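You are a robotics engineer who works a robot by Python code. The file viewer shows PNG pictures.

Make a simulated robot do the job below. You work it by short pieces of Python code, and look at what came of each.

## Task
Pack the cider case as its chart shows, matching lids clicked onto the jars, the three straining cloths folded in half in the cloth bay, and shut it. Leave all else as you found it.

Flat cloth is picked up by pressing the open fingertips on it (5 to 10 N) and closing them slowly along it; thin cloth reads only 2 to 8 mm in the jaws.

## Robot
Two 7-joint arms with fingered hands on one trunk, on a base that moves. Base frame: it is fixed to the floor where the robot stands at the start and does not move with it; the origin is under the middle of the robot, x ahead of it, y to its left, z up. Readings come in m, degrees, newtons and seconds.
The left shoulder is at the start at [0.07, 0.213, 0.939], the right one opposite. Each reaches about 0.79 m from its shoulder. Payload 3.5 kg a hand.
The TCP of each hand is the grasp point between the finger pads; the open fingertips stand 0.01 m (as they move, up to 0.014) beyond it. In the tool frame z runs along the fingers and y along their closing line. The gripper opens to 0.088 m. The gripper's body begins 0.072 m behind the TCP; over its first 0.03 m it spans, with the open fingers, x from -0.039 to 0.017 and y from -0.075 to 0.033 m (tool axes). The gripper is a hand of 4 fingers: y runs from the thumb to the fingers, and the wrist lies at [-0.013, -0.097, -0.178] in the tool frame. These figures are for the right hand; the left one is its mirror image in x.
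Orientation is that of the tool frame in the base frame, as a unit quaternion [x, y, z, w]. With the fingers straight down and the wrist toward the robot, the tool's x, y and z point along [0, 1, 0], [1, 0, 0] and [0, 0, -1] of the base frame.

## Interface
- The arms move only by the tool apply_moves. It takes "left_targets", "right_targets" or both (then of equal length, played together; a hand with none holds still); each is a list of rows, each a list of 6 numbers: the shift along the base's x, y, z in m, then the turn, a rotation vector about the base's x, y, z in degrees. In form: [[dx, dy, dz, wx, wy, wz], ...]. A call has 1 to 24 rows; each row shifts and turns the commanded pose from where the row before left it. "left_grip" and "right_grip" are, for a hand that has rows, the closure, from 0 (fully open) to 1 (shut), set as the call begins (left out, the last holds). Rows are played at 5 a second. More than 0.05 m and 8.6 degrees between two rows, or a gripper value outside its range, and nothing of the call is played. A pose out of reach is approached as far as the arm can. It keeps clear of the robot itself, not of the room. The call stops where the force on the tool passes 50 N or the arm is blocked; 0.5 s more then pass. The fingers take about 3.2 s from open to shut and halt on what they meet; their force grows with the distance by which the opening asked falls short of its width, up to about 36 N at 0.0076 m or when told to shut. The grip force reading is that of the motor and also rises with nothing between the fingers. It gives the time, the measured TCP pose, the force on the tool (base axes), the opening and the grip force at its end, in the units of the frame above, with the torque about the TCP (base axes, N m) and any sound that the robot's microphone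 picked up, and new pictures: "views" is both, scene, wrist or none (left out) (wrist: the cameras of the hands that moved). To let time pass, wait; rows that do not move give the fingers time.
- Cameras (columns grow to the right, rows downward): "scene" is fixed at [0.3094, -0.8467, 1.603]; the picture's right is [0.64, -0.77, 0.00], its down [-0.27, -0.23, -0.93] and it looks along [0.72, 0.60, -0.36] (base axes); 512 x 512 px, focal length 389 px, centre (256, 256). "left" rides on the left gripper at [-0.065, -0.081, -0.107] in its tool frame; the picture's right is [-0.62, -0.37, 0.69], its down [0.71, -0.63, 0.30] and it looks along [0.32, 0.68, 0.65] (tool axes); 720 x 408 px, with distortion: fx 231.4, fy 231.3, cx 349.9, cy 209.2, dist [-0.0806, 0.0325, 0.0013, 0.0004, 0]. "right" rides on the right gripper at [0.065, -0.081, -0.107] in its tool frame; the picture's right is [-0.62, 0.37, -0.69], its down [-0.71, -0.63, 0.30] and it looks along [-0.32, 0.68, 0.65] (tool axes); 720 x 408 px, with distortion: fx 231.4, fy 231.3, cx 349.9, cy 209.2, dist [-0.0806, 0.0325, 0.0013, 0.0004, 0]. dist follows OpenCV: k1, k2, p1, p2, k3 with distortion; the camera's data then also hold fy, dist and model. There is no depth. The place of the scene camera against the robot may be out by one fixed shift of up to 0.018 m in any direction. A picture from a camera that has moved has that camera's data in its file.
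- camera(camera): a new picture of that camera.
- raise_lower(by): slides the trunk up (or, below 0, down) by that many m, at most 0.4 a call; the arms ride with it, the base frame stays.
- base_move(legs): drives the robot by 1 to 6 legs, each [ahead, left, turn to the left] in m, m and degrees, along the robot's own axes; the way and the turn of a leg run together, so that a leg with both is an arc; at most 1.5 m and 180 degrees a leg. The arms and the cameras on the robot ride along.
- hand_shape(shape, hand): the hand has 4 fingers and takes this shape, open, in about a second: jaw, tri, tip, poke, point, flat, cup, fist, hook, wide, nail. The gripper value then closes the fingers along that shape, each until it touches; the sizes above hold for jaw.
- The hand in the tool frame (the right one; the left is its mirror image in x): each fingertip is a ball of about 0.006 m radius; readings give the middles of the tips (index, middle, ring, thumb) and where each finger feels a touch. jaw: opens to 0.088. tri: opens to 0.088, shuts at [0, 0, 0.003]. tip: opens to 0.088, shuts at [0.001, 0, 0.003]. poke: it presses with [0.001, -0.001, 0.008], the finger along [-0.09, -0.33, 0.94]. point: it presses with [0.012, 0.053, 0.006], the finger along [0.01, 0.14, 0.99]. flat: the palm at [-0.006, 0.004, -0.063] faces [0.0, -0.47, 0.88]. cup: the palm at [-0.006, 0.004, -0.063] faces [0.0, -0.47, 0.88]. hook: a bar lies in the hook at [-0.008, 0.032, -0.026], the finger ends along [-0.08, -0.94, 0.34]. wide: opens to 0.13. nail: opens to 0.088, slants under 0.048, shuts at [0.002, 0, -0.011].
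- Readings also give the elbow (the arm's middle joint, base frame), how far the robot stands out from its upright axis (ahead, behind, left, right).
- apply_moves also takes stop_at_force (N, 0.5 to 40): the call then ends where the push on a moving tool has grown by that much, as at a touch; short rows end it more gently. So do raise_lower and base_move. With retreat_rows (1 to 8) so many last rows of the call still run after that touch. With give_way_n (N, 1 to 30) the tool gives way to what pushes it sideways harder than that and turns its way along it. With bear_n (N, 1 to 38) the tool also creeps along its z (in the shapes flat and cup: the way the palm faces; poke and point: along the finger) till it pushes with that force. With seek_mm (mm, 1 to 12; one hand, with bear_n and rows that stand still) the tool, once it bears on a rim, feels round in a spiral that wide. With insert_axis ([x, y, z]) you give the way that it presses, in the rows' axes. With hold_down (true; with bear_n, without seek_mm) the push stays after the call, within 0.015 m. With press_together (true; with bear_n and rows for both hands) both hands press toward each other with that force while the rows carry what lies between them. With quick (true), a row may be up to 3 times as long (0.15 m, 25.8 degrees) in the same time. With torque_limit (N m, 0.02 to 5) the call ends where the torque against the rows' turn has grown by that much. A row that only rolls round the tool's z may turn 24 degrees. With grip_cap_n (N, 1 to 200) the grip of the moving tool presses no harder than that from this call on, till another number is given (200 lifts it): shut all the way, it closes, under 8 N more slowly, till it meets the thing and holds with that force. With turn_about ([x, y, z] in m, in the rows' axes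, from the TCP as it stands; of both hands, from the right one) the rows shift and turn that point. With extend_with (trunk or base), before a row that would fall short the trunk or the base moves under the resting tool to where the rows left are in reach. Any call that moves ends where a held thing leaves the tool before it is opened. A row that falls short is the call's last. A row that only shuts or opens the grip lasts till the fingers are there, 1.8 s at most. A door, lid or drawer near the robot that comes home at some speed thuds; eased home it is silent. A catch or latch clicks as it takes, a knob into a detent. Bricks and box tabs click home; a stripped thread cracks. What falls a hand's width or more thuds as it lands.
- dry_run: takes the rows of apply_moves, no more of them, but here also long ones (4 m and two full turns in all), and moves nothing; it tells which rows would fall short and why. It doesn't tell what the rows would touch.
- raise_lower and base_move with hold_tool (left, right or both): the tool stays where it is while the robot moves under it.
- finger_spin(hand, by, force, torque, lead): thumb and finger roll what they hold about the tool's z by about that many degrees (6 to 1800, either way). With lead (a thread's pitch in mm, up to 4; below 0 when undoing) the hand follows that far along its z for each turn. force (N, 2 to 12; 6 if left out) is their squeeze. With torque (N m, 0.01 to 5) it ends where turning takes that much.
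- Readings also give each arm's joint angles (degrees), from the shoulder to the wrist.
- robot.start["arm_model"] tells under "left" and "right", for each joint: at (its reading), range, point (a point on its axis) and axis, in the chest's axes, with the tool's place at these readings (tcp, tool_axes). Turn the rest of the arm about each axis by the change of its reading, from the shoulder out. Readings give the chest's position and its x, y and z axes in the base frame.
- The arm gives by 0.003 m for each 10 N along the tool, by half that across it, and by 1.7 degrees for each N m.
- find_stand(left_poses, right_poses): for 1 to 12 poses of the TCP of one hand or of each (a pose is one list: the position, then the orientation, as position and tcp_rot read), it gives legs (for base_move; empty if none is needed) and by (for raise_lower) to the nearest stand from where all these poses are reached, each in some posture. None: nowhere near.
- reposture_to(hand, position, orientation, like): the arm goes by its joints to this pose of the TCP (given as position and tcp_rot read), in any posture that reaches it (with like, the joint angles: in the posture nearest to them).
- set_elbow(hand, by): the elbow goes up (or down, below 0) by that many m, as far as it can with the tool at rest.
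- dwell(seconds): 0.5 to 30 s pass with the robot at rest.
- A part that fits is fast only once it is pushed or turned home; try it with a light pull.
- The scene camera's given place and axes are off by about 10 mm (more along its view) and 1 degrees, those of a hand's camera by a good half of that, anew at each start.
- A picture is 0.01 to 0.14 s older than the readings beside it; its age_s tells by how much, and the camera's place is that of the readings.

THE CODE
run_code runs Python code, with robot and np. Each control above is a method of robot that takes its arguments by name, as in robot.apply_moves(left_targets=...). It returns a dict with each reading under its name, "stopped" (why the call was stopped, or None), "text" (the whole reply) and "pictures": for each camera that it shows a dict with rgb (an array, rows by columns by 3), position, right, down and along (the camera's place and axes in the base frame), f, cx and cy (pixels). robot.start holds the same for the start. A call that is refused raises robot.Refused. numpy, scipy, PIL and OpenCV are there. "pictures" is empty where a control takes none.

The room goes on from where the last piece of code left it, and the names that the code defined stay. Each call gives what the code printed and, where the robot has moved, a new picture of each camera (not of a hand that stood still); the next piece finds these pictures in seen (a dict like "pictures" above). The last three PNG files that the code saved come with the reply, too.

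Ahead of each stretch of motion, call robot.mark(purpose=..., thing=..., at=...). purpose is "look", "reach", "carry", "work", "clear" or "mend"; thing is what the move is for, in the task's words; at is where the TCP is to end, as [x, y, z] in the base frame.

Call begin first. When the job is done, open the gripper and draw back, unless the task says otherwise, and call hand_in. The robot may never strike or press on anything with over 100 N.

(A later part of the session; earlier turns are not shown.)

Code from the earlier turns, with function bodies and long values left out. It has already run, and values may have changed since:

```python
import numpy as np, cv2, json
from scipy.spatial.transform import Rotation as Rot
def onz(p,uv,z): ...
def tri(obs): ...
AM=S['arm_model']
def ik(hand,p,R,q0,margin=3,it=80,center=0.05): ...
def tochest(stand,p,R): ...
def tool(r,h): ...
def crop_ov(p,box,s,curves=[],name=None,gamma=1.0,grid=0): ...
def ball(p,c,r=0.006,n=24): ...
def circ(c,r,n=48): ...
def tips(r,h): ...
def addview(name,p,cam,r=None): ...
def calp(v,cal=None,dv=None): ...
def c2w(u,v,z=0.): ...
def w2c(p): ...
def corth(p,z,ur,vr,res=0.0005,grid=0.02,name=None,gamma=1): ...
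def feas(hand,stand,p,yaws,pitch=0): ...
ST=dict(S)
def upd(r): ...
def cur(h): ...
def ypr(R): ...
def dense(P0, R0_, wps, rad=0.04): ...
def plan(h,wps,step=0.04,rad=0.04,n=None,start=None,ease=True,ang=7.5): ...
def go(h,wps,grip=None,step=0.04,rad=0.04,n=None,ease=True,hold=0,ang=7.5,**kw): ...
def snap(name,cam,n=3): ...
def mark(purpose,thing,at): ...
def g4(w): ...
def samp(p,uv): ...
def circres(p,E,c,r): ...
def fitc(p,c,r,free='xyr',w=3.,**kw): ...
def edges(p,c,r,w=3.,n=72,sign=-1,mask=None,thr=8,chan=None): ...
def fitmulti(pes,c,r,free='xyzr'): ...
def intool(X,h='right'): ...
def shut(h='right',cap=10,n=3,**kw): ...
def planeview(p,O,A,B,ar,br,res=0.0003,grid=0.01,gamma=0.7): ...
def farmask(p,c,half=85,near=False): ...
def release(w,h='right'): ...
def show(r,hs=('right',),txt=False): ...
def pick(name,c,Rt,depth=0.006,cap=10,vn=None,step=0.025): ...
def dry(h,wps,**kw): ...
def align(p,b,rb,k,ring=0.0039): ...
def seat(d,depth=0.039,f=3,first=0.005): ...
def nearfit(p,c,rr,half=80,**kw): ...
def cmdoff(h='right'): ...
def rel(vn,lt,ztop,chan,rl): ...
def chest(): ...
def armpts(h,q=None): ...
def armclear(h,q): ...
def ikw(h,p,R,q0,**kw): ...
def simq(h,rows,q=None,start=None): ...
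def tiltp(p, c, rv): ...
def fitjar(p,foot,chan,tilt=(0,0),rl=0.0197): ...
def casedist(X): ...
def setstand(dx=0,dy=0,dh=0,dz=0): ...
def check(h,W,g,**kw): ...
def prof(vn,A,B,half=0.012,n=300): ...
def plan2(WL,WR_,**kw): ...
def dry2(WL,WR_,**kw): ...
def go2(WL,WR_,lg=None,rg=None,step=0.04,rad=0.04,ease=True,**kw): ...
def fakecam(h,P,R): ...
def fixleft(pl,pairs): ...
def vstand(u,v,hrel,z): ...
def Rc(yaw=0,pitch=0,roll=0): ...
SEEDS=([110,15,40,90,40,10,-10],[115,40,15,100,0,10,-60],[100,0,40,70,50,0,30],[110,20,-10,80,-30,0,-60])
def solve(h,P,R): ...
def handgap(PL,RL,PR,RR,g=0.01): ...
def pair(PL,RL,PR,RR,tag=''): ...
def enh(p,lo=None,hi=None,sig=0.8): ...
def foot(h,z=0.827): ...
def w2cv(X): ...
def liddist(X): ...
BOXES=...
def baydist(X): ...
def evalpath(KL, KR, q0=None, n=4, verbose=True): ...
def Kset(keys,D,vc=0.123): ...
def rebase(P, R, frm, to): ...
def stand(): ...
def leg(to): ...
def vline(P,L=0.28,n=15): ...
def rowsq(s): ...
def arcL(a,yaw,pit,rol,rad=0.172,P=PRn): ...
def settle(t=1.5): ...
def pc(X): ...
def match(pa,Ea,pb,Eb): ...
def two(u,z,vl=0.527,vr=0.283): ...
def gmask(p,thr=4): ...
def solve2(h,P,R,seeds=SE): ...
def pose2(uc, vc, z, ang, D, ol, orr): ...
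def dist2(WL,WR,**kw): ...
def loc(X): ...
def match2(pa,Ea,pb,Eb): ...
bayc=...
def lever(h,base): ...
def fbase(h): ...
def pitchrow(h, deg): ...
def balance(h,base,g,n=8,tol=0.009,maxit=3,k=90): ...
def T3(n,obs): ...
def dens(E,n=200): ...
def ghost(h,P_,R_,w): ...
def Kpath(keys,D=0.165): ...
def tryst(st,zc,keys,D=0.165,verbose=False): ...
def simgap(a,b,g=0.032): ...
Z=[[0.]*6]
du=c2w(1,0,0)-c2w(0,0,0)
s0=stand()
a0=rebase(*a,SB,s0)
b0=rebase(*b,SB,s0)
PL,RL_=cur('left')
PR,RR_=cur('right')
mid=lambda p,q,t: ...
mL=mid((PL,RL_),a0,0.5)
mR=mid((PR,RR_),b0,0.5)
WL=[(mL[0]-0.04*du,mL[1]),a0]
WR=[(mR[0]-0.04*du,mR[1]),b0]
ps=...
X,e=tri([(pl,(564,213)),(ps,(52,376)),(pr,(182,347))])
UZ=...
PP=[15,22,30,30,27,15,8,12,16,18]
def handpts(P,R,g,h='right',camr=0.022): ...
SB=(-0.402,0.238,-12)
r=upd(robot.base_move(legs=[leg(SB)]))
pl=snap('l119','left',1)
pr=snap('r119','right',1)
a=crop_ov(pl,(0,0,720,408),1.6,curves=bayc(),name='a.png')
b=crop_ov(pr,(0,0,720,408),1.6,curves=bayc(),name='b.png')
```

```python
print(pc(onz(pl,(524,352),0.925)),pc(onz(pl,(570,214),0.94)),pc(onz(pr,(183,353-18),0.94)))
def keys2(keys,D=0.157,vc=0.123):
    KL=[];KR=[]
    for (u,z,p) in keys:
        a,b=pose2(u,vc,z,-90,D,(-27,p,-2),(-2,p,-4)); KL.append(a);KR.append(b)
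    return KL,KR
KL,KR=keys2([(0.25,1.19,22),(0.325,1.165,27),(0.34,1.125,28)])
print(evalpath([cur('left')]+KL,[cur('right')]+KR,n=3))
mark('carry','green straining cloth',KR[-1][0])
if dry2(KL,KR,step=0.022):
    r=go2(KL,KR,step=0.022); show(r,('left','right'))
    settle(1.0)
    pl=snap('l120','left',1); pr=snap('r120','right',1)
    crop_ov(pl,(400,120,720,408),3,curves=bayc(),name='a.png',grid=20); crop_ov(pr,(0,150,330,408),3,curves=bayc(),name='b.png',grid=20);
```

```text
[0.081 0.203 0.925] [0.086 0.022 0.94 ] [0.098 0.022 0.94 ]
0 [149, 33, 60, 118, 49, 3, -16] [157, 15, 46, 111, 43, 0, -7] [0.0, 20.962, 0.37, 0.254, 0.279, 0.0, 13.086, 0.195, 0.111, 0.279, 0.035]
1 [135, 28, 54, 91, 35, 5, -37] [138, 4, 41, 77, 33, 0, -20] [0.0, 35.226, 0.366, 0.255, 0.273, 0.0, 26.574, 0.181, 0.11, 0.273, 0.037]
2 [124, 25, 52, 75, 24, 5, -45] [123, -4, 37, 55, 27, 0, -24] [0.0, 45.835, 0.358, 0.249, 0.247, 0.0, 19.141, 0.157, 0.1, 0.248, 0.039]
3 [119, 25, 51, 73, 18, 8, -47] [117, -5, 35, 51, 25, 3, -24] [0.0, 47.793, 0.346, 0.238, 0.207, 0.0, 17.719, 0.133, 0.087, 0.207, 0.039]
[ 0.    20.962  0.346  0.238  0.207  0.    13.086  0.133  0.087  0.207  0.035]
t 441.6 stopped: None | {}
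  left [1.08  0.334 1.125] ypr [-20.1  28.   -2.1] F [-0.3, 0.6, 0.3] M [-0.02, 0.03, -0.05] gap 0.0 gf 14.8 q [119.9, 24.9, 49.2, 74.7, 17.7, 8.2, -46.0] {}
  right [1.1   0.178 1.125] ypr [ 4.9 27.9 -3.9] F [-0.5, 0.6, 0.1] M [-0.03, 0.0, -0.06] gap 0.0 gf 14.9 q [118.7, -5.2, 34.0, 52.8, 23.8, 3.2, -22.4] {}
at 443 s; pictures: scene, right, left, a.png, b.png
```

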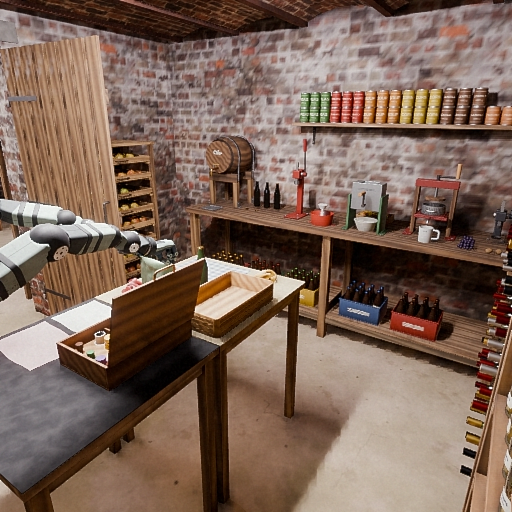

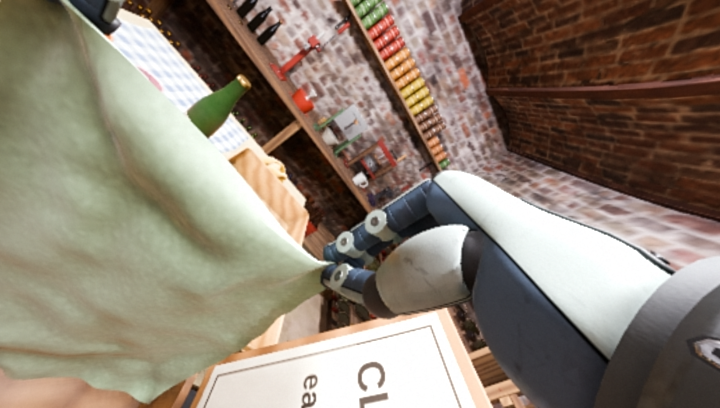

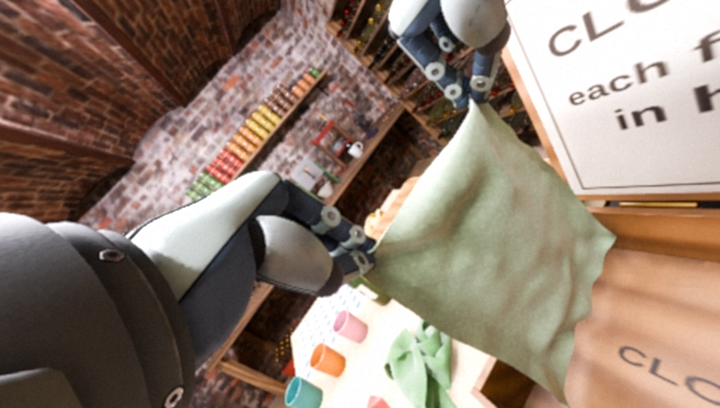

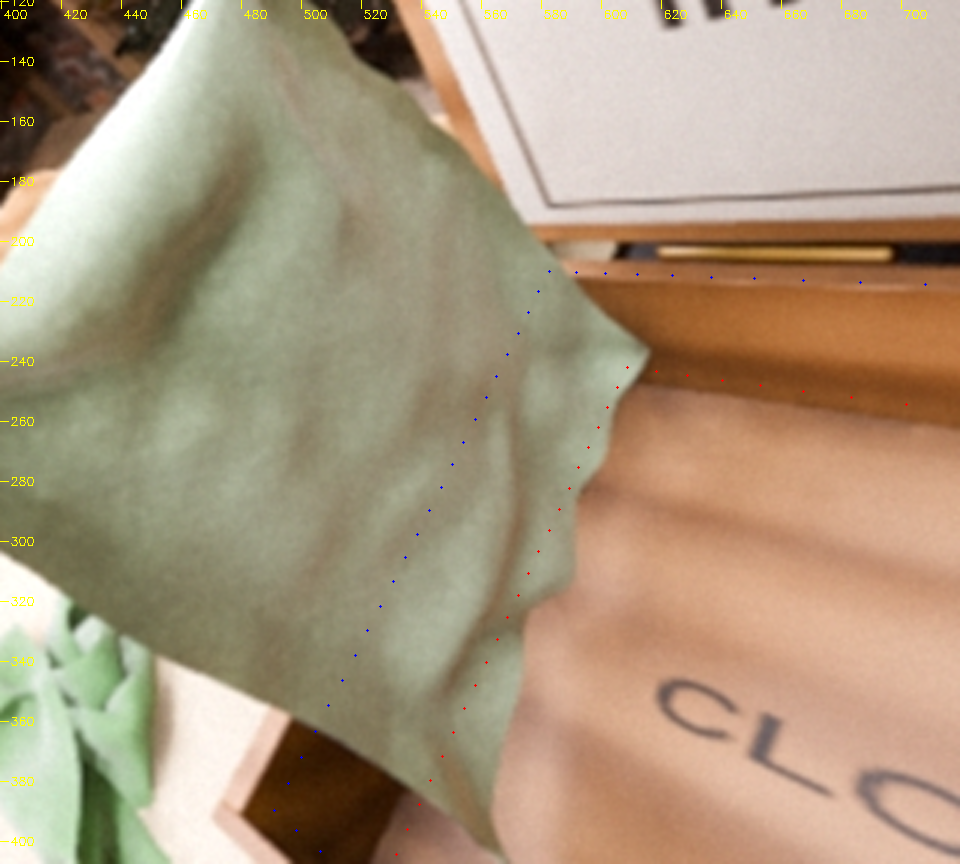

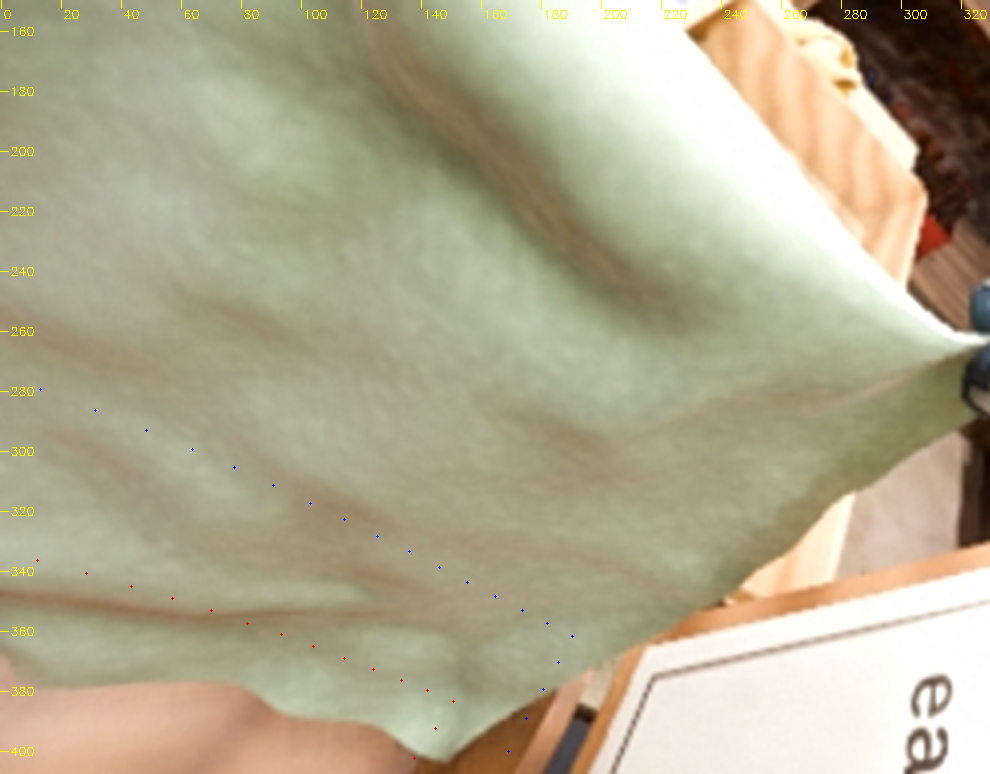

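```python
KL,KR=keys2([(0.364,1.11,28),(0.326,1.084,26),(0.285,1.055,21),(0.235,1.005,13),(0.19,0.962,6)],vc=0.128)
print(evalpath([cur('left')]+KL,[cur('right')]+KR,n=3))
mark('work','green straining cloth',KR[-1][0])
if dry2(KL,KR,step=0.016,rad=0.012):
    r=go2(KL,KR,step=0.016,rad=0.012); show(r,('left','right'))
    pl=snap('l121','left',2); pr=snap('r121','right',2)
    crop_ov(pl,(340,80,720,408),2.6,curves=bayc(),name='a.png',grid=20); crop_ov(pr,(0,40,380,408),2.6,curves=bayc(),name='b.png',grid=20);
```

```text
0 [119, 25, 49, 74, 17, 8, -46] [118, -6, 34, 51, 24, 2, -23] [0.0, 47.627, 0.347, 0.238, 0.207, 0.0, 17.279, 0.133, 0.087, 0.207, 0.04]
1 [115, 22, 49, 66, 14, 4, -48] [110, -11, 32, 35, 23, -3, -25] [0.0, 45.482, 0.347, 0.239, 0.19, 0.0, 12.45, 0.131, 0.087, 0.19, 0.039]
2 [117, 26, 48, 78, 16, 11, -46] [117, -5, 34, 57, 24, 7, -21] [0.0, 49.174, 0.34, 0.231, 0.167, 0.0, 18.24, 0.125, 0.08, 0.169, 0.039]
3 [119, 28, 48, 88, 21, 15, -43] [120, -2, 35, 70, 27, 10, -19] [0.0, 50.623, 0.33, 0.222, 0.139, 0.0, 21.437, 0.119, 0.072, 0.142, 0.036]
4 [118, 27, 47, 95, 26, 17, -38] [121, 1, 35, 80, 29, 11, -16] [0.0, 48.949, 0.314, 0.206, 0.091, 0.0, 23.678, 0.108, 0.057, 0.096, 0.031]
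5 [116, 26, 47, 100, 31, 18, -33] [120, 2, 35, 88, 31, 11, -14] [0.0, 43.815, 0.298, 0.191, 0.052, 0.0, 25.04, 0.099, 0.044, 0.059, 0.027]
[ 0.    43.815  0.298  0.191  0.052  0.    12.45   0.099  0.044  0.059  0.027]
t 447.1 stopped: None | {}
  left [0.931 0.32  0.962] ypr [-19.8   6.2  -2.1] F [0.6, -0.7, -0.6] M [-0.01, 0.01, 0.0] gap 0.0 gf 15.4 q [116.6, 25.5, 46.7, 100.9, 30.8, 18.2, -32.2] {}
  right [0.949 0.164 0.963] ypr [ 4.6  6.3 -4.1] F [-0.6, 1.1, 0.1] M [-0.04, -0.04, -0.04] gap 0.0 gf 15.5 q [120.4, 2.5, 36.0, 88.7, 31.5, 11.9, -13.8] {}
at 447 s; pictures: scene, right, left, a.png, b.png
```

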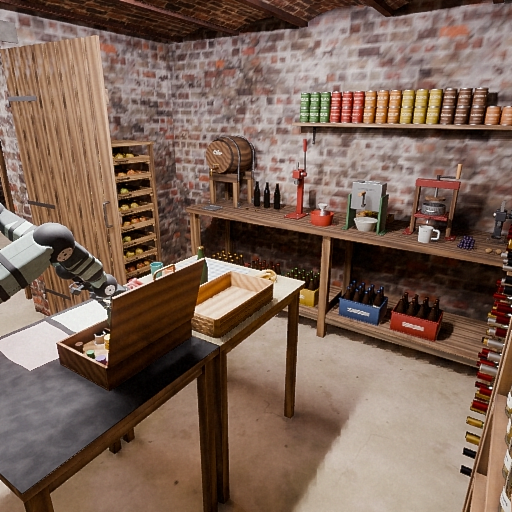

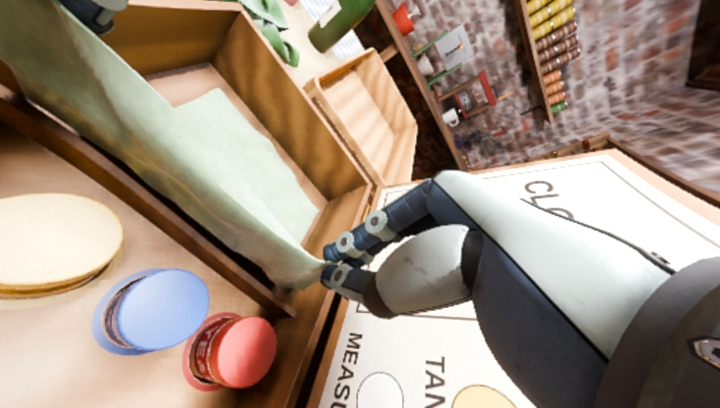

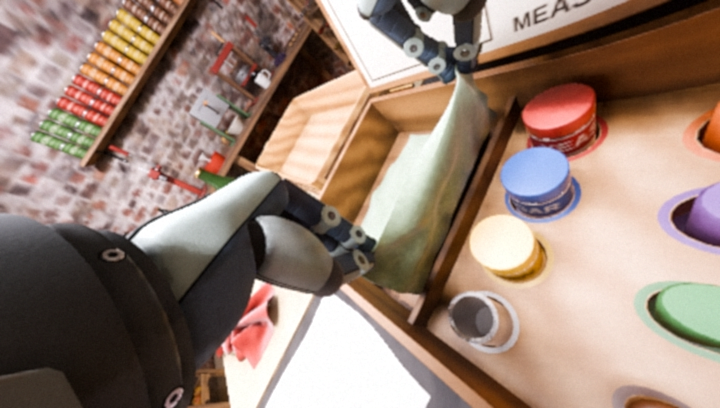

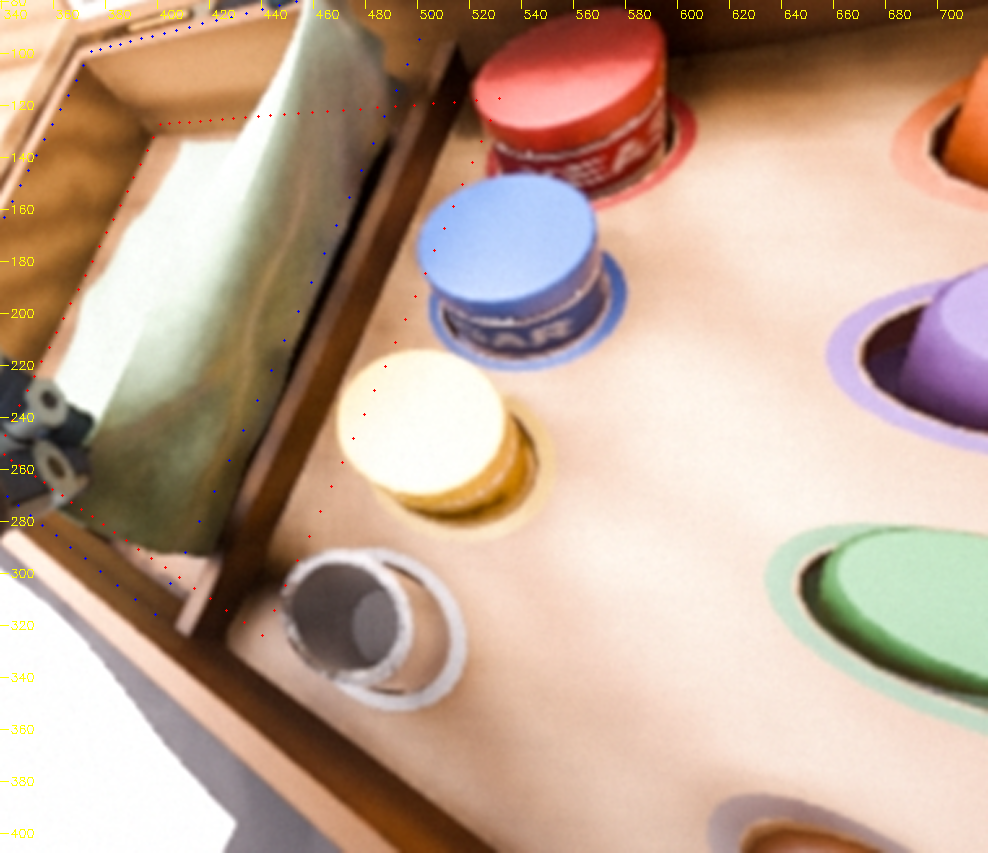

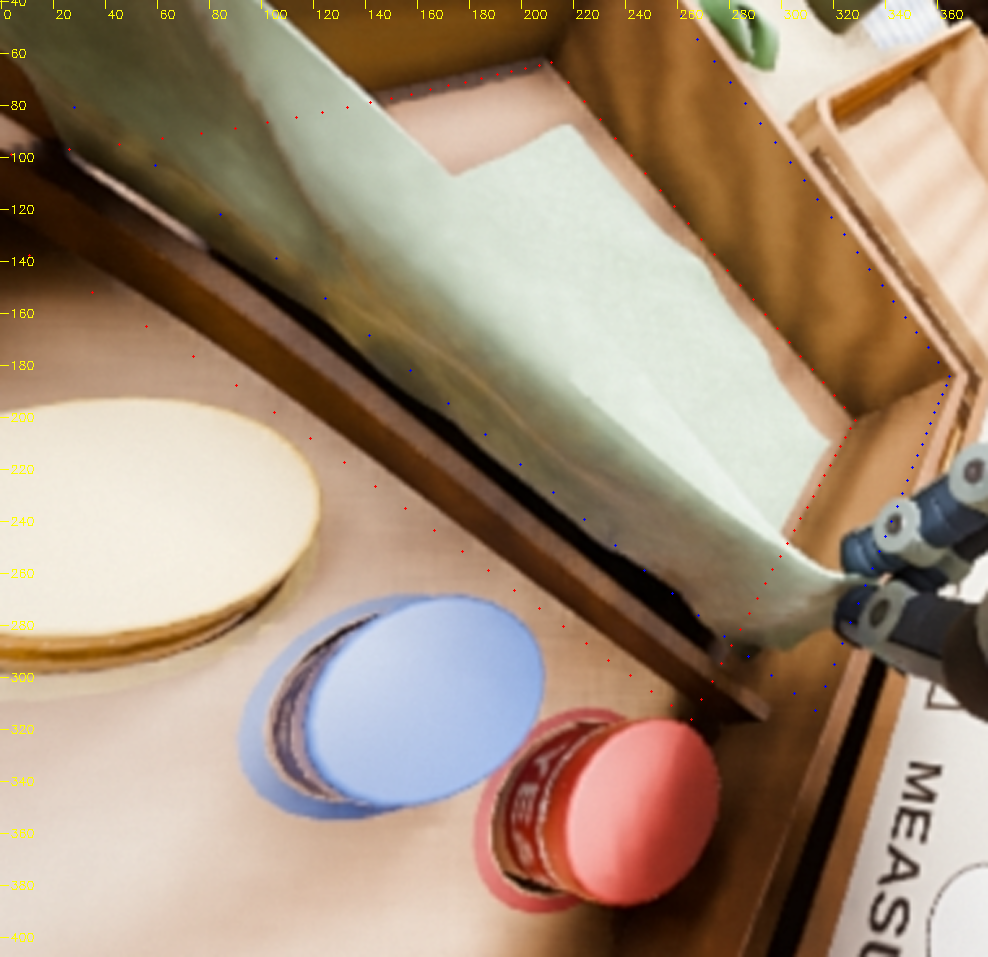

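```python
print('hem',pc(onz(pr,(219,87),0.836)),pc(onz(pr,(318,210),0.836)),pc(onz(pr,(268,140),0.836)),'edge',pc(onz(pr,(176,107),0.836)),pc(onz(pr,(299,243),0.836)),'L',pc(onz(pl,(410,133),0.836)),pc(onz(pl,(428,133),0.836)))
print('bay corners R',pc(onz(pr,(211,62),0.834)),pc(onz(pr,(328,201),0.834)),'L',pc(onz(pl,(399,131),0.834)))
for vc,yr,rr,yl,rl in [(0.121,-2,-4,-27,-2),(0.119,-5,-7,-30,-5),(0.117,-6,-9,-32,-7)]:
    KL=[];KR=[]
    for (u,z,p,t) in [(0.225,0.945,9,0.3),(0.27,0.915,12,0.7),(0.305,0.885,15,1),(0.325,0.864,16,1)]:
        a,b=pose2(u,0.128+(vc-0.128)*t,z,-90,0.157,(yl,p,rl),(yr,p,rr)); KL.append(a);KR.append(b)
    print(vc,evalpath([cur('left')]+KL,[cur('right')]+KR,n=3,verbose=(vc==0.119)),dry2(KL,KR,step=0.016,rad=0.02))
```

```text
hem [0.344 0.21  0.836] [0.332 0.017 0.836] [0.349 0.13  0.836] edge [0.279 0.206 0.836] [0.268 0.017 0.836] L [0.336 0.021 0.836] [0.301 0.023 0.836]
bay corners R [0.365 0.24  0.834] [0.364 0.009 0.834] L [0.365 0.014 0.834]
0.121 [ 0.    37.62   0.269  0.171 -0.003  0.002  6.622  0.061  0.012 -0.002  0.026] True
0 [116, 25, 47, 100, 31, 18, -32] [120, 2, 36, 88, 31, 11, -14] [0.0, 43.626, 0.298, 0.191, 0.052, 0.0, 25.328, 0.099, 0.044, 0.059, 0.026]
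1 [111, 27, 45, 91, 20, 13, -42] [114, -4, 34, 76, 34, 11, -14] [0.0, 49.748, 0.301, 0.185, 0.038, 0.0, 19.402, 0.101, 0.039, 0.043, 0.032]
2 [103, 23, 44, 77, 12, 10, -47] [103, -8, 31, 58, 29, 9, -18] [0.0, 46.222, 0.291, 0.175, 0.025, 0.0, 15.401, 0.089, 0.027, 0.022, 0.034]
3 [94, 19, 44, 63, 5, 6, -50] [91, -12, 27, 37, 25, 5, -22] [0.0, 42.347, 0.281, 0.169, 0.011, 0.0, 10.893, 0.077, 0.016, 0.011, 0.036]
4 [88, 16, 44, 52, 2, 2, -50] [78, -20, -23, 16, 8, -14, 19] [0.0, 38.906, 0.276, 0.169, -0.004, 0.005, 2.53, 0.069, 0.013, -0.003, 0.037]
12 right hand would fall short: row 12 (row 12: the arm is stretched; short by 0.006 m and 0.0 degrees; the last pose is in reach with the trunk moved by -0.05 m; with extend_with the robot looks for a place from which the rows are in reach)
left fingertips at the last pose, as now bent (base frame): [[1.06, 0.322, 0.862], [1.064, 0.338, 0.861], [1.059, 0.359, 0.914], [1.058, 0.33, 0.861]]
right fingertips at the last pose, as now bent (base frame): [[1.083, 0.18, 0.86], [1.082, 0.165, 0.861], [1.066, 0.158, 0.917], [1.073, 0.172, 0.857]]
0.119 [ 0.    38.906  0.276  0.169 -0.004  0.005  2.53   0.069  0.013 -0.003  0.026] False
12 right hand would fall short: row 11 (row 11: the arm is stretched; short by 0.005 m and 0.0 degrees; the last pose is in reach with the trunk moved by -0.05 m; with extend_with the robot looks for a place from which the rows are in reach)
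left fingertips at the last pose, as now bent (base frame): [[1.06, 0.32, 0.862], [1.065, 0.336, 0.861], [1.061, 0.359, 0.913], [1.059, 0.329, 0.861]]
right fingertips at the last pose, as now bent (base frame): [[1.083, 0.178, 0.86], [1.082, 0.163, 0.862], [1.066, 0.158, 0.918], [1.074, 0.17, 0.857]]
0.117 [ 0.    39.227  0.28   0.167 -0.005  0.013  0.5    0.067  0.013 -0.003  0.026] False
at 447 s; pictures: scene
```

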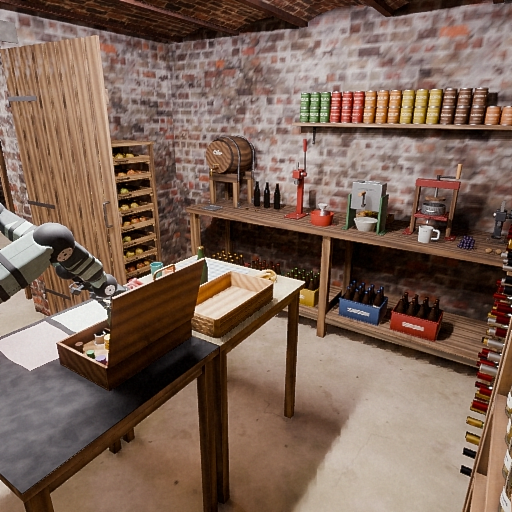

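```python
import itertools
def bestend(PLt,PRt,g=0.02,top=5,yl=(-30,-22,-14),yr=(-6,0,6),pl_=(16,22,28),pr_=(16,22,28),rl=(-6,0,6),rr=(-8,-4,0)):
    C={}
    for h,P_,opts in (('left',PLt,itertools.product(yl,pl_,rl)),('right',PRt,itertools.product(yr,pr_,rr))):
        C[h]=[]; rg=np.array(AM[h]['range'])
        for o in opts:
            R_=Rc(*o); X,r_=handpts(P_,R_,g,h); w=(baydist(X)-r_).min(); l=(liddist(X)-r_).min()
            if min(w,l)<-0.002: continue
            q,ep,er,js=ikw(h,P_,R_,np.array(ST[h+'_joint angles'],float),it=25)
            if ep>0.001: continue
            C[h].append((o,R_,w,l,armclear(h,q).min(),np.minimum(q-rg[:,0],rg[:,1]-q).min()))
    out=[]
    for a in C['left']:
        for b in C['right']:
            gp=handgap(PLt,a[1],PRt,b[1],g); out.append((min(a[2],b[2],b[3],gp-0.012,b[4]-0.053,(b[5]-5)*0.002,(a[5]-5)*0.002),a[0],b[0],np.round([a[2],b[2],b[3],gp,b[4],b[5]],3)))
    out.sort(key=lambda t:-t[0]); return out[:top]
for o in bestend(c2w(0.32,0.199,0.868),c2w(0.314,0.042,0.868)): print(o)
```

```text
(np.float64(0.004199793452664115), (-22, 28, 6), (0, 16, -8), array([ 0.004,  0.006,  0.017,  0.017,  0.067, 10.579]))
(np.float64(0.0041462851066076285), (-22, 28, 6), (0, 16, -4), array([ 0.004,  0.004,  0.013,  0.024,  0.058, 13.277]))
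(np.float64(0.004096269301571798), (-22, 22, 6), (0, 16, -4), array([ 0.006,  0.004,  0.013,  0.016,  0.058, 13.277]))
(np.float64(0.0040000000000000036), (-22, 22, 6), (6, 16, -8), array([ 0.006,  0.007,  0.014,  0.018,  0.057, 13.619]))
(np.float64(0.0040000000000000036), (-22, 28, 6), (6, 16, -8), array([ 0.004,  0.007,  0.014,  0.024,  0.057, 13.619]))
at 447 s; pictures: none, as the robot has not moved
```

```python
KL=[];KR=[]
for (u,z,pL,pR,t) in [(0.225,0.945,12,9,0.3),(0.268,0.916,19,13,0.7),(0.303,0.886,25,16,1)]:
    vc=0.128+(0.121-0.128)*t
    KL.append((c2w(u+0.003*t,vc+0.0785,z),Rc(-27+3*t,pL,-2+5*t))); KR.append((c2w(u-0.003*t,vc-0.0785,z),Rc(-2+3*t,pR,-4-2*t)))
print(evalpath([cur('left')]+KL,[cur('right')]+KR,n=3))
mark('work','green straining cloth',c2w(0.314,0.042,0.868))
if dry2(KL,KR,step=0.016,rad=0.02):
    r=go2(KL,KR,step=0.016,rad=0.02); show(r,('left','right'))
    pl=snap('l122','left',2); pr=snap('r122','right',2)
    crop_ov(pl,(300,0,720,408),2.3,curves=bayc(),name='a.png',grid=20); crop_ov(pr,(0,0,420,408),2.3,curves=bayc(),name='b.png',grid=20);
```

```text
0 [116, 25, 47, 100, 31, 18, -32] [120, 2, 36, 88, 31, 11, -14] [0.0, 43.626, 0.298, 0.191, 0.052, 0.0, 25.328, 0.099, 0.044, 0.059, 0.026]
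1 [111, 24, 45, 94, 24, 23, -38] [114, 0, 34, 78, 28, 12, -18] [0.0, 47.102, 0.29, 0.187, 0.038, 0.0, 22.831, 0.091, 0.038, 0.044, 0.027]
2 [104, 21, 42, 84, 14, 28, -43] [105, -4, 31, 64, 22, 12, -22] [0.0, 43.948, 0.276, 0.178, 0.025, 0.0, 19.405, 0.079, 0.029, 0.025, 0.026]
3 [95, 17, 40, 72, 4, 31, -46] [94, -7, 28, 46, 18, 8, -26] [0.0, 39.997, 0.262, 0.167, 0.009, 0.0, 15.61, 0.067, 0.019, 0.013, 0.026]
[ 0.    39.997  0.262  0.167  0.009  0.    15.61   0.067  0.019  0.013  0.026]
t 449.6 stopped: None | {}
  left [1.047 0.327 0.886] ypr [-17.2  25.    3.2] F [-0.7, 1.0, 0.1] M [-0.07, -0.05, -0.08] gap 0.0 gf 15.0 q [96.2, 17.2, 39.6, 73.7, 4.5, 31.7, -46.2] {}
  right [1.061 0.172 0.885] ypr [ 8.1 16.1 -6.1] F [-0.6, 0.2, 0.0] M [0.0, -0.05, -0.03] gap 0.0 gf 15.0 q [95.0, -7.3, 27.4, 47.8, 17.5, 9.3, -25.2] {}
at 450 s; pictures: scene, right, left, a.png, b.png
```

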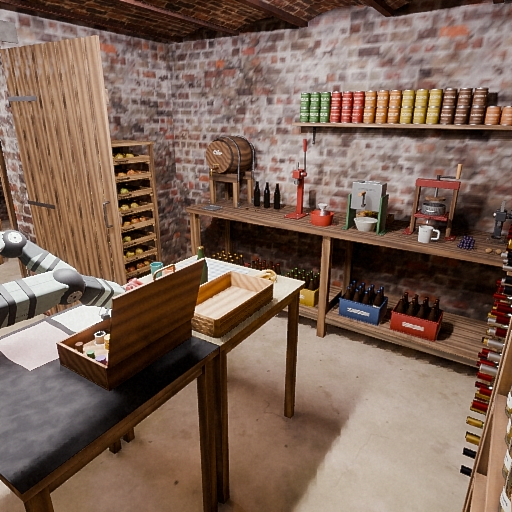

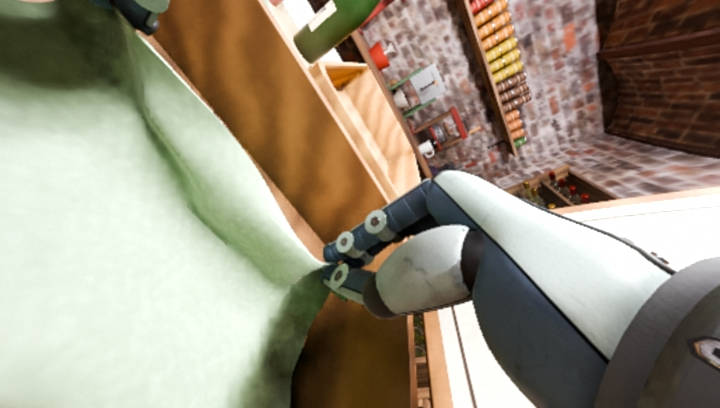

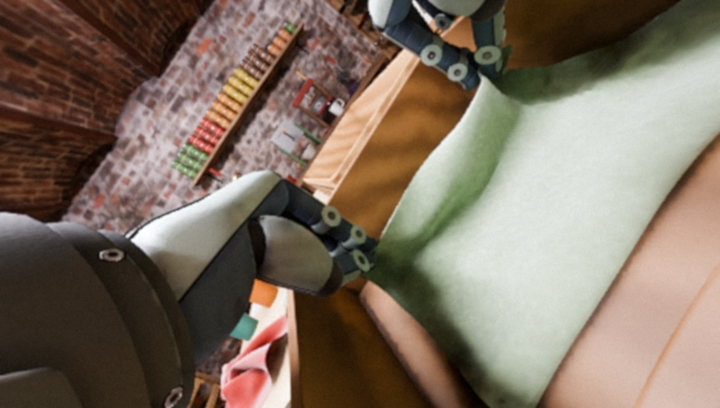

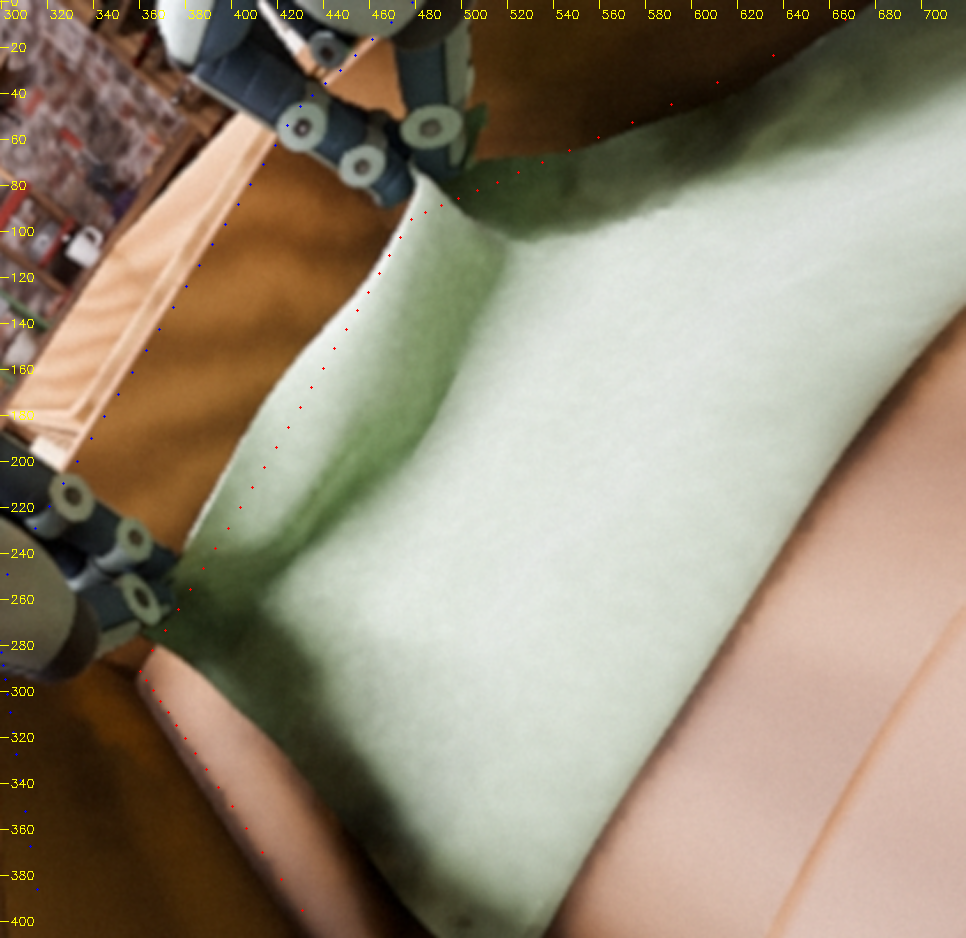

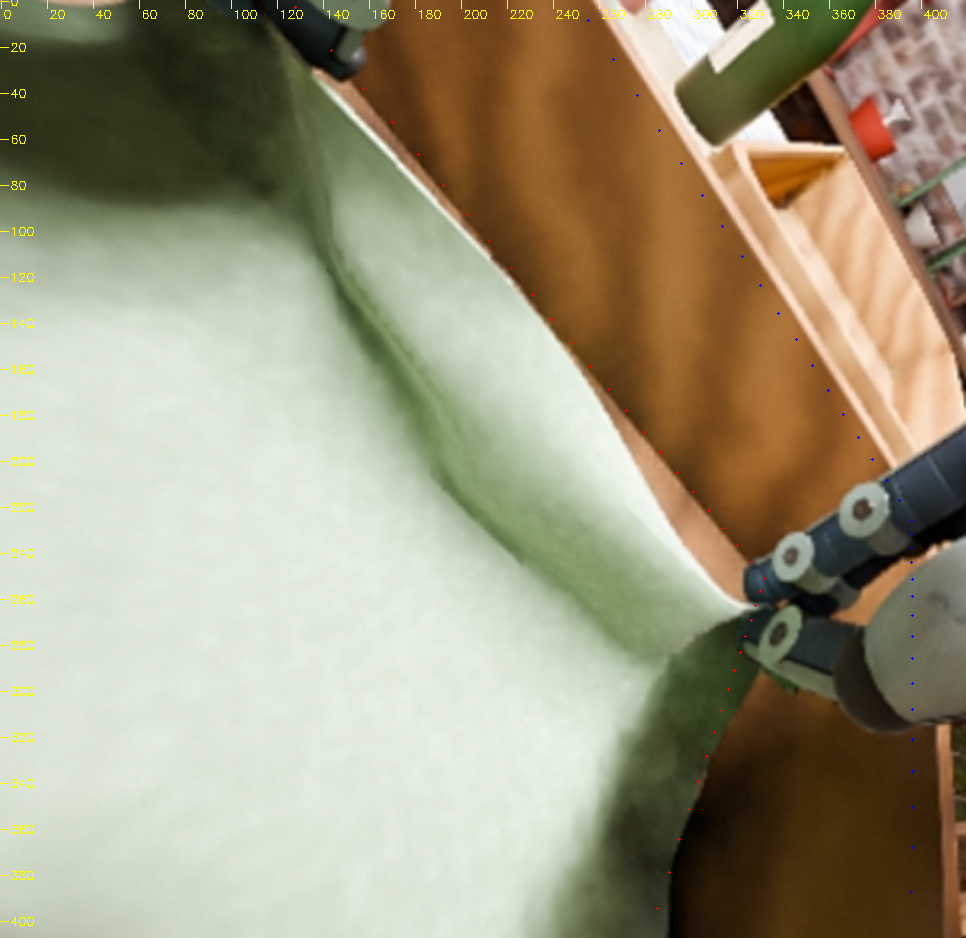

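```python
for uv in [(535,405),(570,345),(600,297),(650,217),(718,135)]:
    print(uv,pc(onz(pl,uv,0.834)),pc(onz(pl,uv,0.842)))
print('left edge',pc(onz(pl,(488,405),0.845)),pc(onz(pl,(450,365),0.845)))
print('hem?',pc(onz(pl,(368,280),0.835)))
X,e=tri([(pl,(500,160)),(pr,(225,240))]);print(pc(X),e)
X,e=tri([(pl,(520,105)),(pr,(287,287))]);print(pc(X),e)
```

```text
(535, 405) [0.216 0.206 0.834] [0.213 0.204 0.842]
(570, 345) [0.216 0.181 0.834] [0.213 0.181 0.842]
(600, 297) [0.215 0.16  0.834] [0.212 0.162 0.842]
(650, 217) [0.215 0.125 0.834] [0.211 0.13  0.842]
(718, 135) [0.213 0.092 0.834] [0.21  0.098 0.842]
left edge [0.222 0.216 0.845] [0.242 0.216 0.845]
hem? [0.363 0.224 0.835]
[0.293 0.092 0.832] [[3.1, -0.5], [1.1, -3.0]]
[0.304 0.036 0.83 ] [[5.9, -2.4], [0.8, -5.4]]
at 450 s; pictures: none, as the robot has not moved
```

```python
KL=[(c2w(0.322,0.199,0.869),Rc(-24,26,4))]; KR=[(c2w(0.315,0.0425,0.868),Rc(1,17,-6))]
r=go2(KL,KR,step=0.008,ease=False,stop_at_force=5); show(r,('left','right'))
pl=snap('l123','left',1); pr=snap('r123','right',1)
crop_ov(pl,(300,0,720,408),2,name='c.png')
if not r['stopped']:
    mark('clear','green straining cloth',c2w(0.31,0.045,0.90))
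    r=upd(robot.apply_moves(left_targets=Z*4,right_targets=Z*4,left_grip=g4(0.02),right_grip=g4(0.02))); show(r,('left','right'))
    pl=snap('l124','left',1); pr=snap('r124','right',1)
    crop_ov(pl,(300,0,720,408),2.3,name='a.png',grid=20); crop_ov(pr,(0,0,420,408),2.3,name='b.png',grid=20);
```

```text
t 451.8 stopped: None | {}
  left [1.063 0.329 0.869] ypr [-17.3  25.9   3.8] F [-0.8, 0.7, 0.2] M [-0.06, -0.04, -0.05] gap 0.0 gf 15.2 q [92.0, 14.6, 38.5, 65.7, 1.8, 29.4, -46.8] {}
  right [1.075 0.173 0.869] ypr [ 8.1 17.1 -6.1] F [-0.5, 0.2, 0.2] M [0.0, -0.01, -0.02] gap 0.0 gf 14.7 q [88.1, -9.8, 25.8, 35.6, 15.9, 5.5, -26.7] {}
t 453.4 stopped: None | {}
  left [1.063 0.329 0.869] ypr [-17.3  25.9   3.8] F [-0.7, 0.7, 0.2] M [-0.05, -0.04, -0.05] gap 0.0211 gf 0.1 q [92.0, 14.6, 38.5, 65.7, 1.8, 29.4, -46.8] {'left_mean force': [-0.72, 0.72, 0.23]}
  right [1.075 0.173 0.869] ypr [ 8.1 17.1 -6.1] F [-0.7, 0.0, 0.2] M [0.0, -0.04, -0.01] gap 0.0209 gf 0.0 q [88.0, -9.8, 25.8, 35.6, 15.9, 5.4, -26.7] {'right_mean force': [-0.53, 0.14, 0.18]}
at 453 s; pictures: scene, right, left, c.png, a.png, b.png
```

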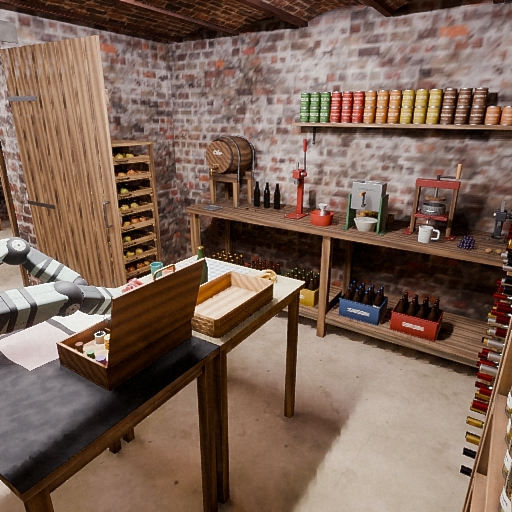

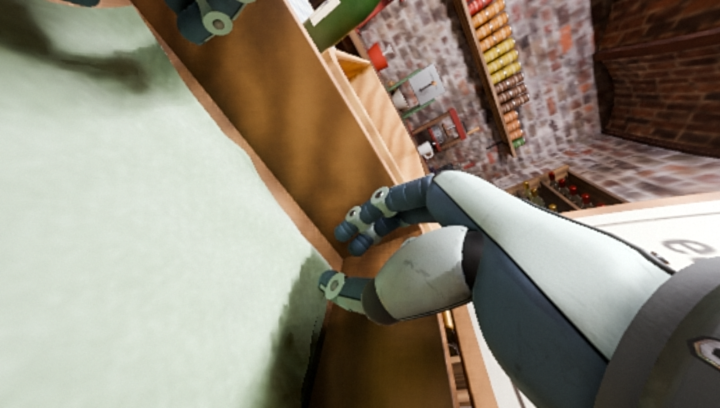

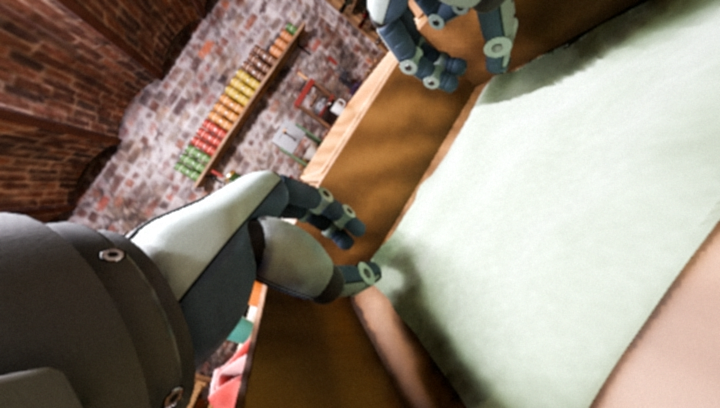

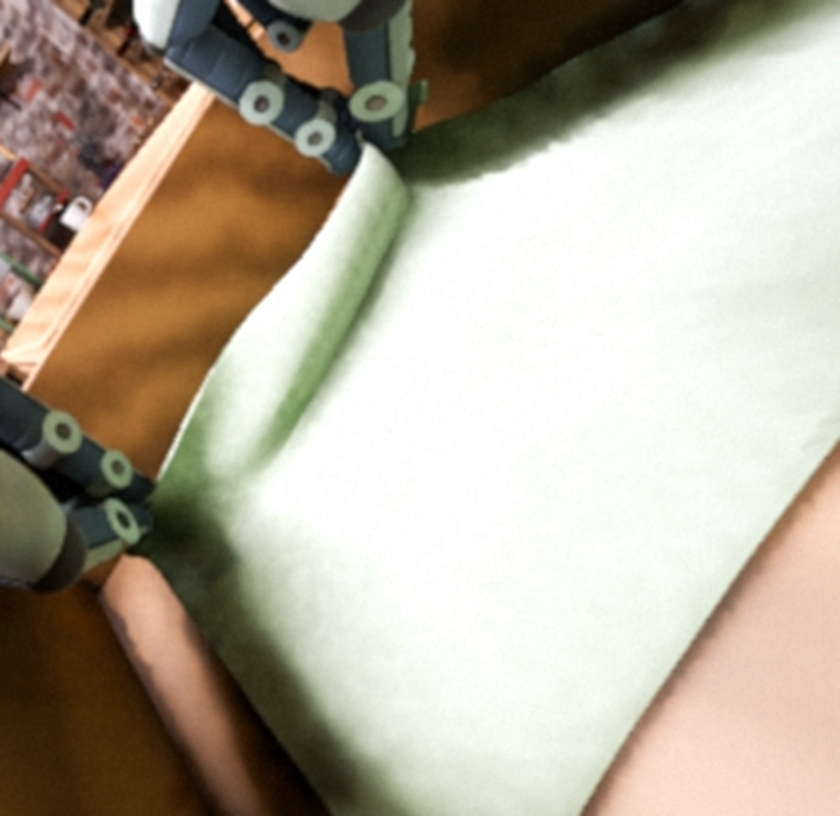

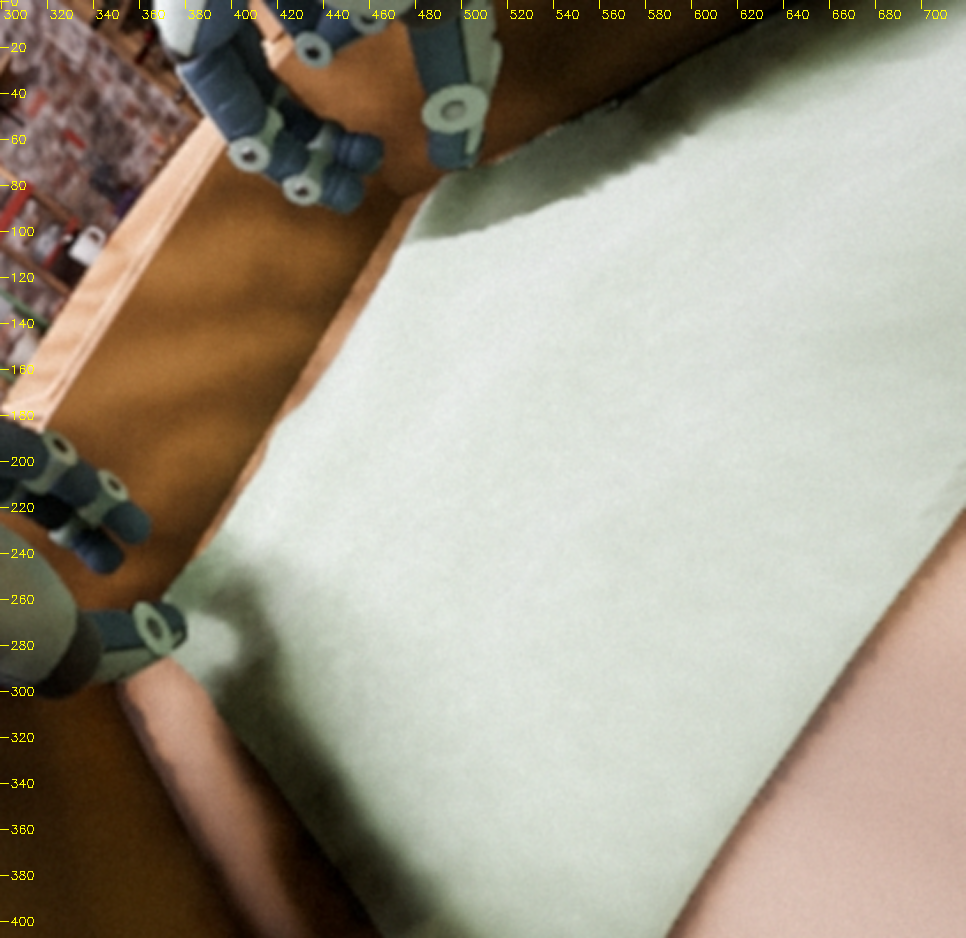

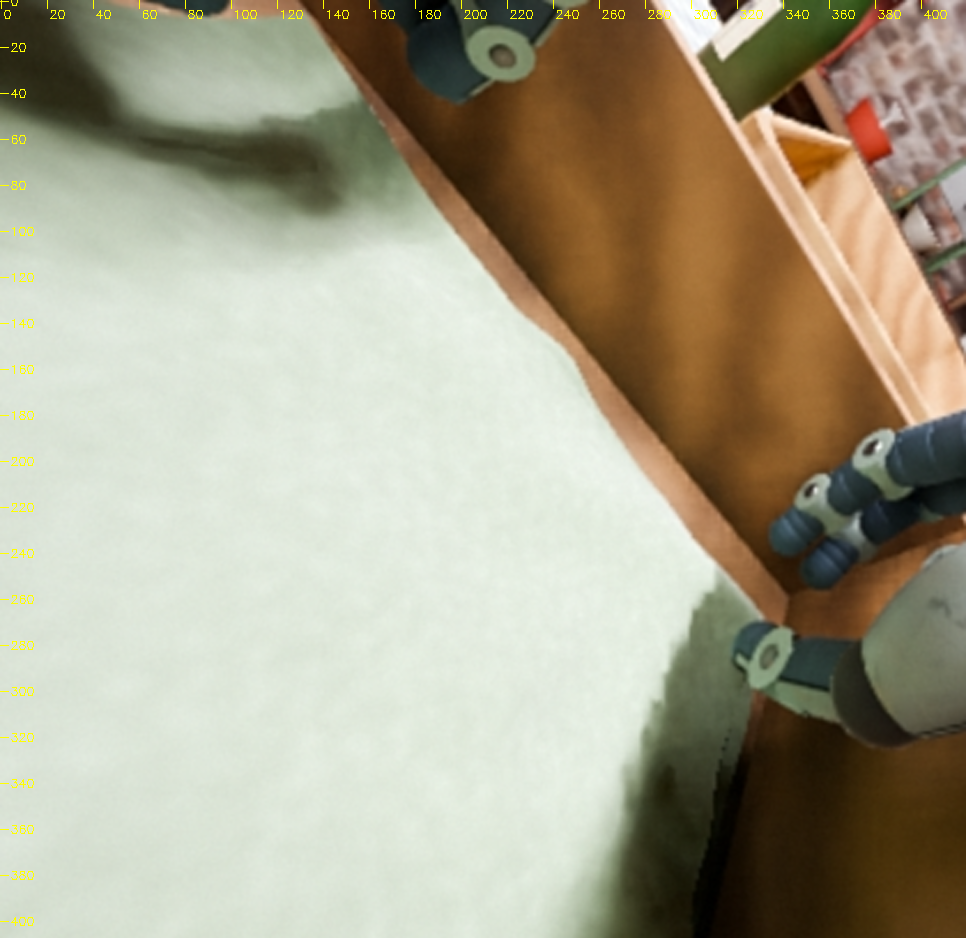

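```python
sv=(ST['chest position'],ST['chest axes'])
print('top edge',pc(onz(pl,(490,80),0.839)),pc(onz(pl,(420,190),0.839)),pc(onz(pr,(130,6),0.839)),'fold',pc(onz(pl,(590,405),0.836)),pc(onz(pl,(718,222),0.836)))
def solveall(h,P,R,seeds):
    rg=np.array(AM[h]['range']); out=[]; c,A=chest()
    for q0 in seeds:
        q,ep,er,js=ik(h,A.T@(P-c),A.T@R,q0,margin=1,it=40)
        out.append((round(ep*1000+er,1),round(float(np.minimum(q-rg[:,0],rg[:,1]-q).min())),np.round(q).astype(int).tolist()))
    out.sort(key=lambda t:(t[0]>0.5,t[0] if t[0]>0.5 else -t[1])); return out[0]
SE=list(SEEDS)+[[104,-18,45,102,69,20,54],[100,0,20,90,60,0,60],[90,10,60,90,80,30,60],[100,10,0,90,-60,-30,170],[80,20,40,80,60,-30,100]]
for st in [(-0.40,0.235,25),(-0.40,0.235,40),(-0.40,0.235,55),(-0.45,0.2,40)]:
    vstand(*st,1.2)
    for ol,orr in [((76,0,0),(104,0,0)),((70,0,0),(95,0,0)),((76,0,-8),(98,0,0))]:
        print(st,ol,orr,solveall('left',c2w(-0.053,0.56,0.835),Rc(*ol),SE),solveall('right',c2w(0.108,0.56,0.835),Rc(*orr),SE),round(handgap(c2w(-0.053,0.56,0.835),Rc(*ol),c2w(0.108,0.56,0.835),Rc(*orr),0.032),3))
ST['chest position'],ST['chest axes']=sv
```

```text
top edge [0.337 0.03  0.839] [0.345 0.135 0.839] [0.351 0.216 0.839] fold [0.216 0.191 0.836] [0.214 0.136 0.836]
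(-0.4, 0.235, 25) (76, 0, 0) (104, 0, 0) (np.float64(0.0), 17, [106, -6, 34, 104, 65, 11, 67]) (np.float64(0.0), 9, [79, -14, 32, 20, -3, -47, -73]) 0.029
(-0.4, 0.235, 25) (70, 0, 0) (95, 0, 0) (np.float64(0.0), 18, [107, -5, 34, 107, 64, 16, 63]) (np.float64(0.0), 13, [86, -10, 35, 37, 3, -32, -70]) 0.025
(-0.4, 0.235, 25) (76, 0, -8) (98, 0, 0) (np.float64(0.0), 20, [106, -3, 34, 110, 64, 21, 74]) (np.float64(0.0), 12, [84, -11, 34, 33, 0, -36, -70]) 0.035
(-0.4, 0.235, 40) (76, 0, 0) (104, 0, 0) (np.float64(0.0), 6, [101, -17, 43, 87, 69, 11, 51]) (np.float64(0.0), 35, [95, 12, 31, 62, -4, -24, -74]) 0.029
(-0.4, 0.235, 40) (70, 0, 0) (95, 0, 0) (np.float64(0.0), 8, [101, -15, 44, 90, 68, 16, 46]) (np.float64(0.0), 37, [96, 14, 34, 67, 1, -16, -70]) 0.025
(-0.4, 0.235, 40) (76, 0, -8) (98, 0, 0) (np.float64(0.0), 11, [100, -12, 45, 94, 68, 21, 57]) (np.float64(0.0), 36, [96, 13, 33, 65, -1, -18, -71]) 0.035
(-0.4, 0.235, 55) (76, 0, 0) (104, 0, 0) (np.float64(2.7), 1, [82, -22, 70, 63, 83, 34, 20]) (np.float64(0.0), 56, [104, 33, 20, 81, -9, -14, -75]) 0.029
(-0.4, 0.235, 55) (70, 0, 0) (95, 0, 0) (np.float64(0.0), 1, [86, -22, 64, 68, 77, 29, 20]) (np.float64(0.0), 57, [105, 34, 23, 85, -4, -6, -70]) 0.025
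(-0.4, 0.235, 55) (76, 0, -8) (98, 0, 0) (np.float64(0.0), 1, [91, -22, 57, 76, 71, 26, 36]) (np.float64(0.0), 57, [105, 34, 22, 84, -6, -9, -72]) 0.035
(-0.45, 0.2, 40) (76, 0, 0) (104, 0, 0) (np.float64(0.0), 7, [95, -16, 45, 68, 68, 10, 34]) (np.float64(0.2), 10, [76, 0, 36, 12, -1, -52, -76]) 0.029
(-0.45, 0.2, 40) (70, 0, 0) (95, 0, 0) (np.float64(0.0), 10, [96, -13, 46, 73, 66, 14, 30]) (np.float64(0.0), 28, [86, 5, 31, 35, -3, -34, -65]) 0.025
(-0.45, 0.2, 40) (76, 0, -8) (98, 0, 0) (np.float64(0.0), 13, [96, -10, 47, 77, 65, 19, 40]) (np.float64(0.0), 27, [84, 4, 31, 30, -5, -38, -66]) 0.035
at 453 s; pictures: none, as the robot has not moved
```

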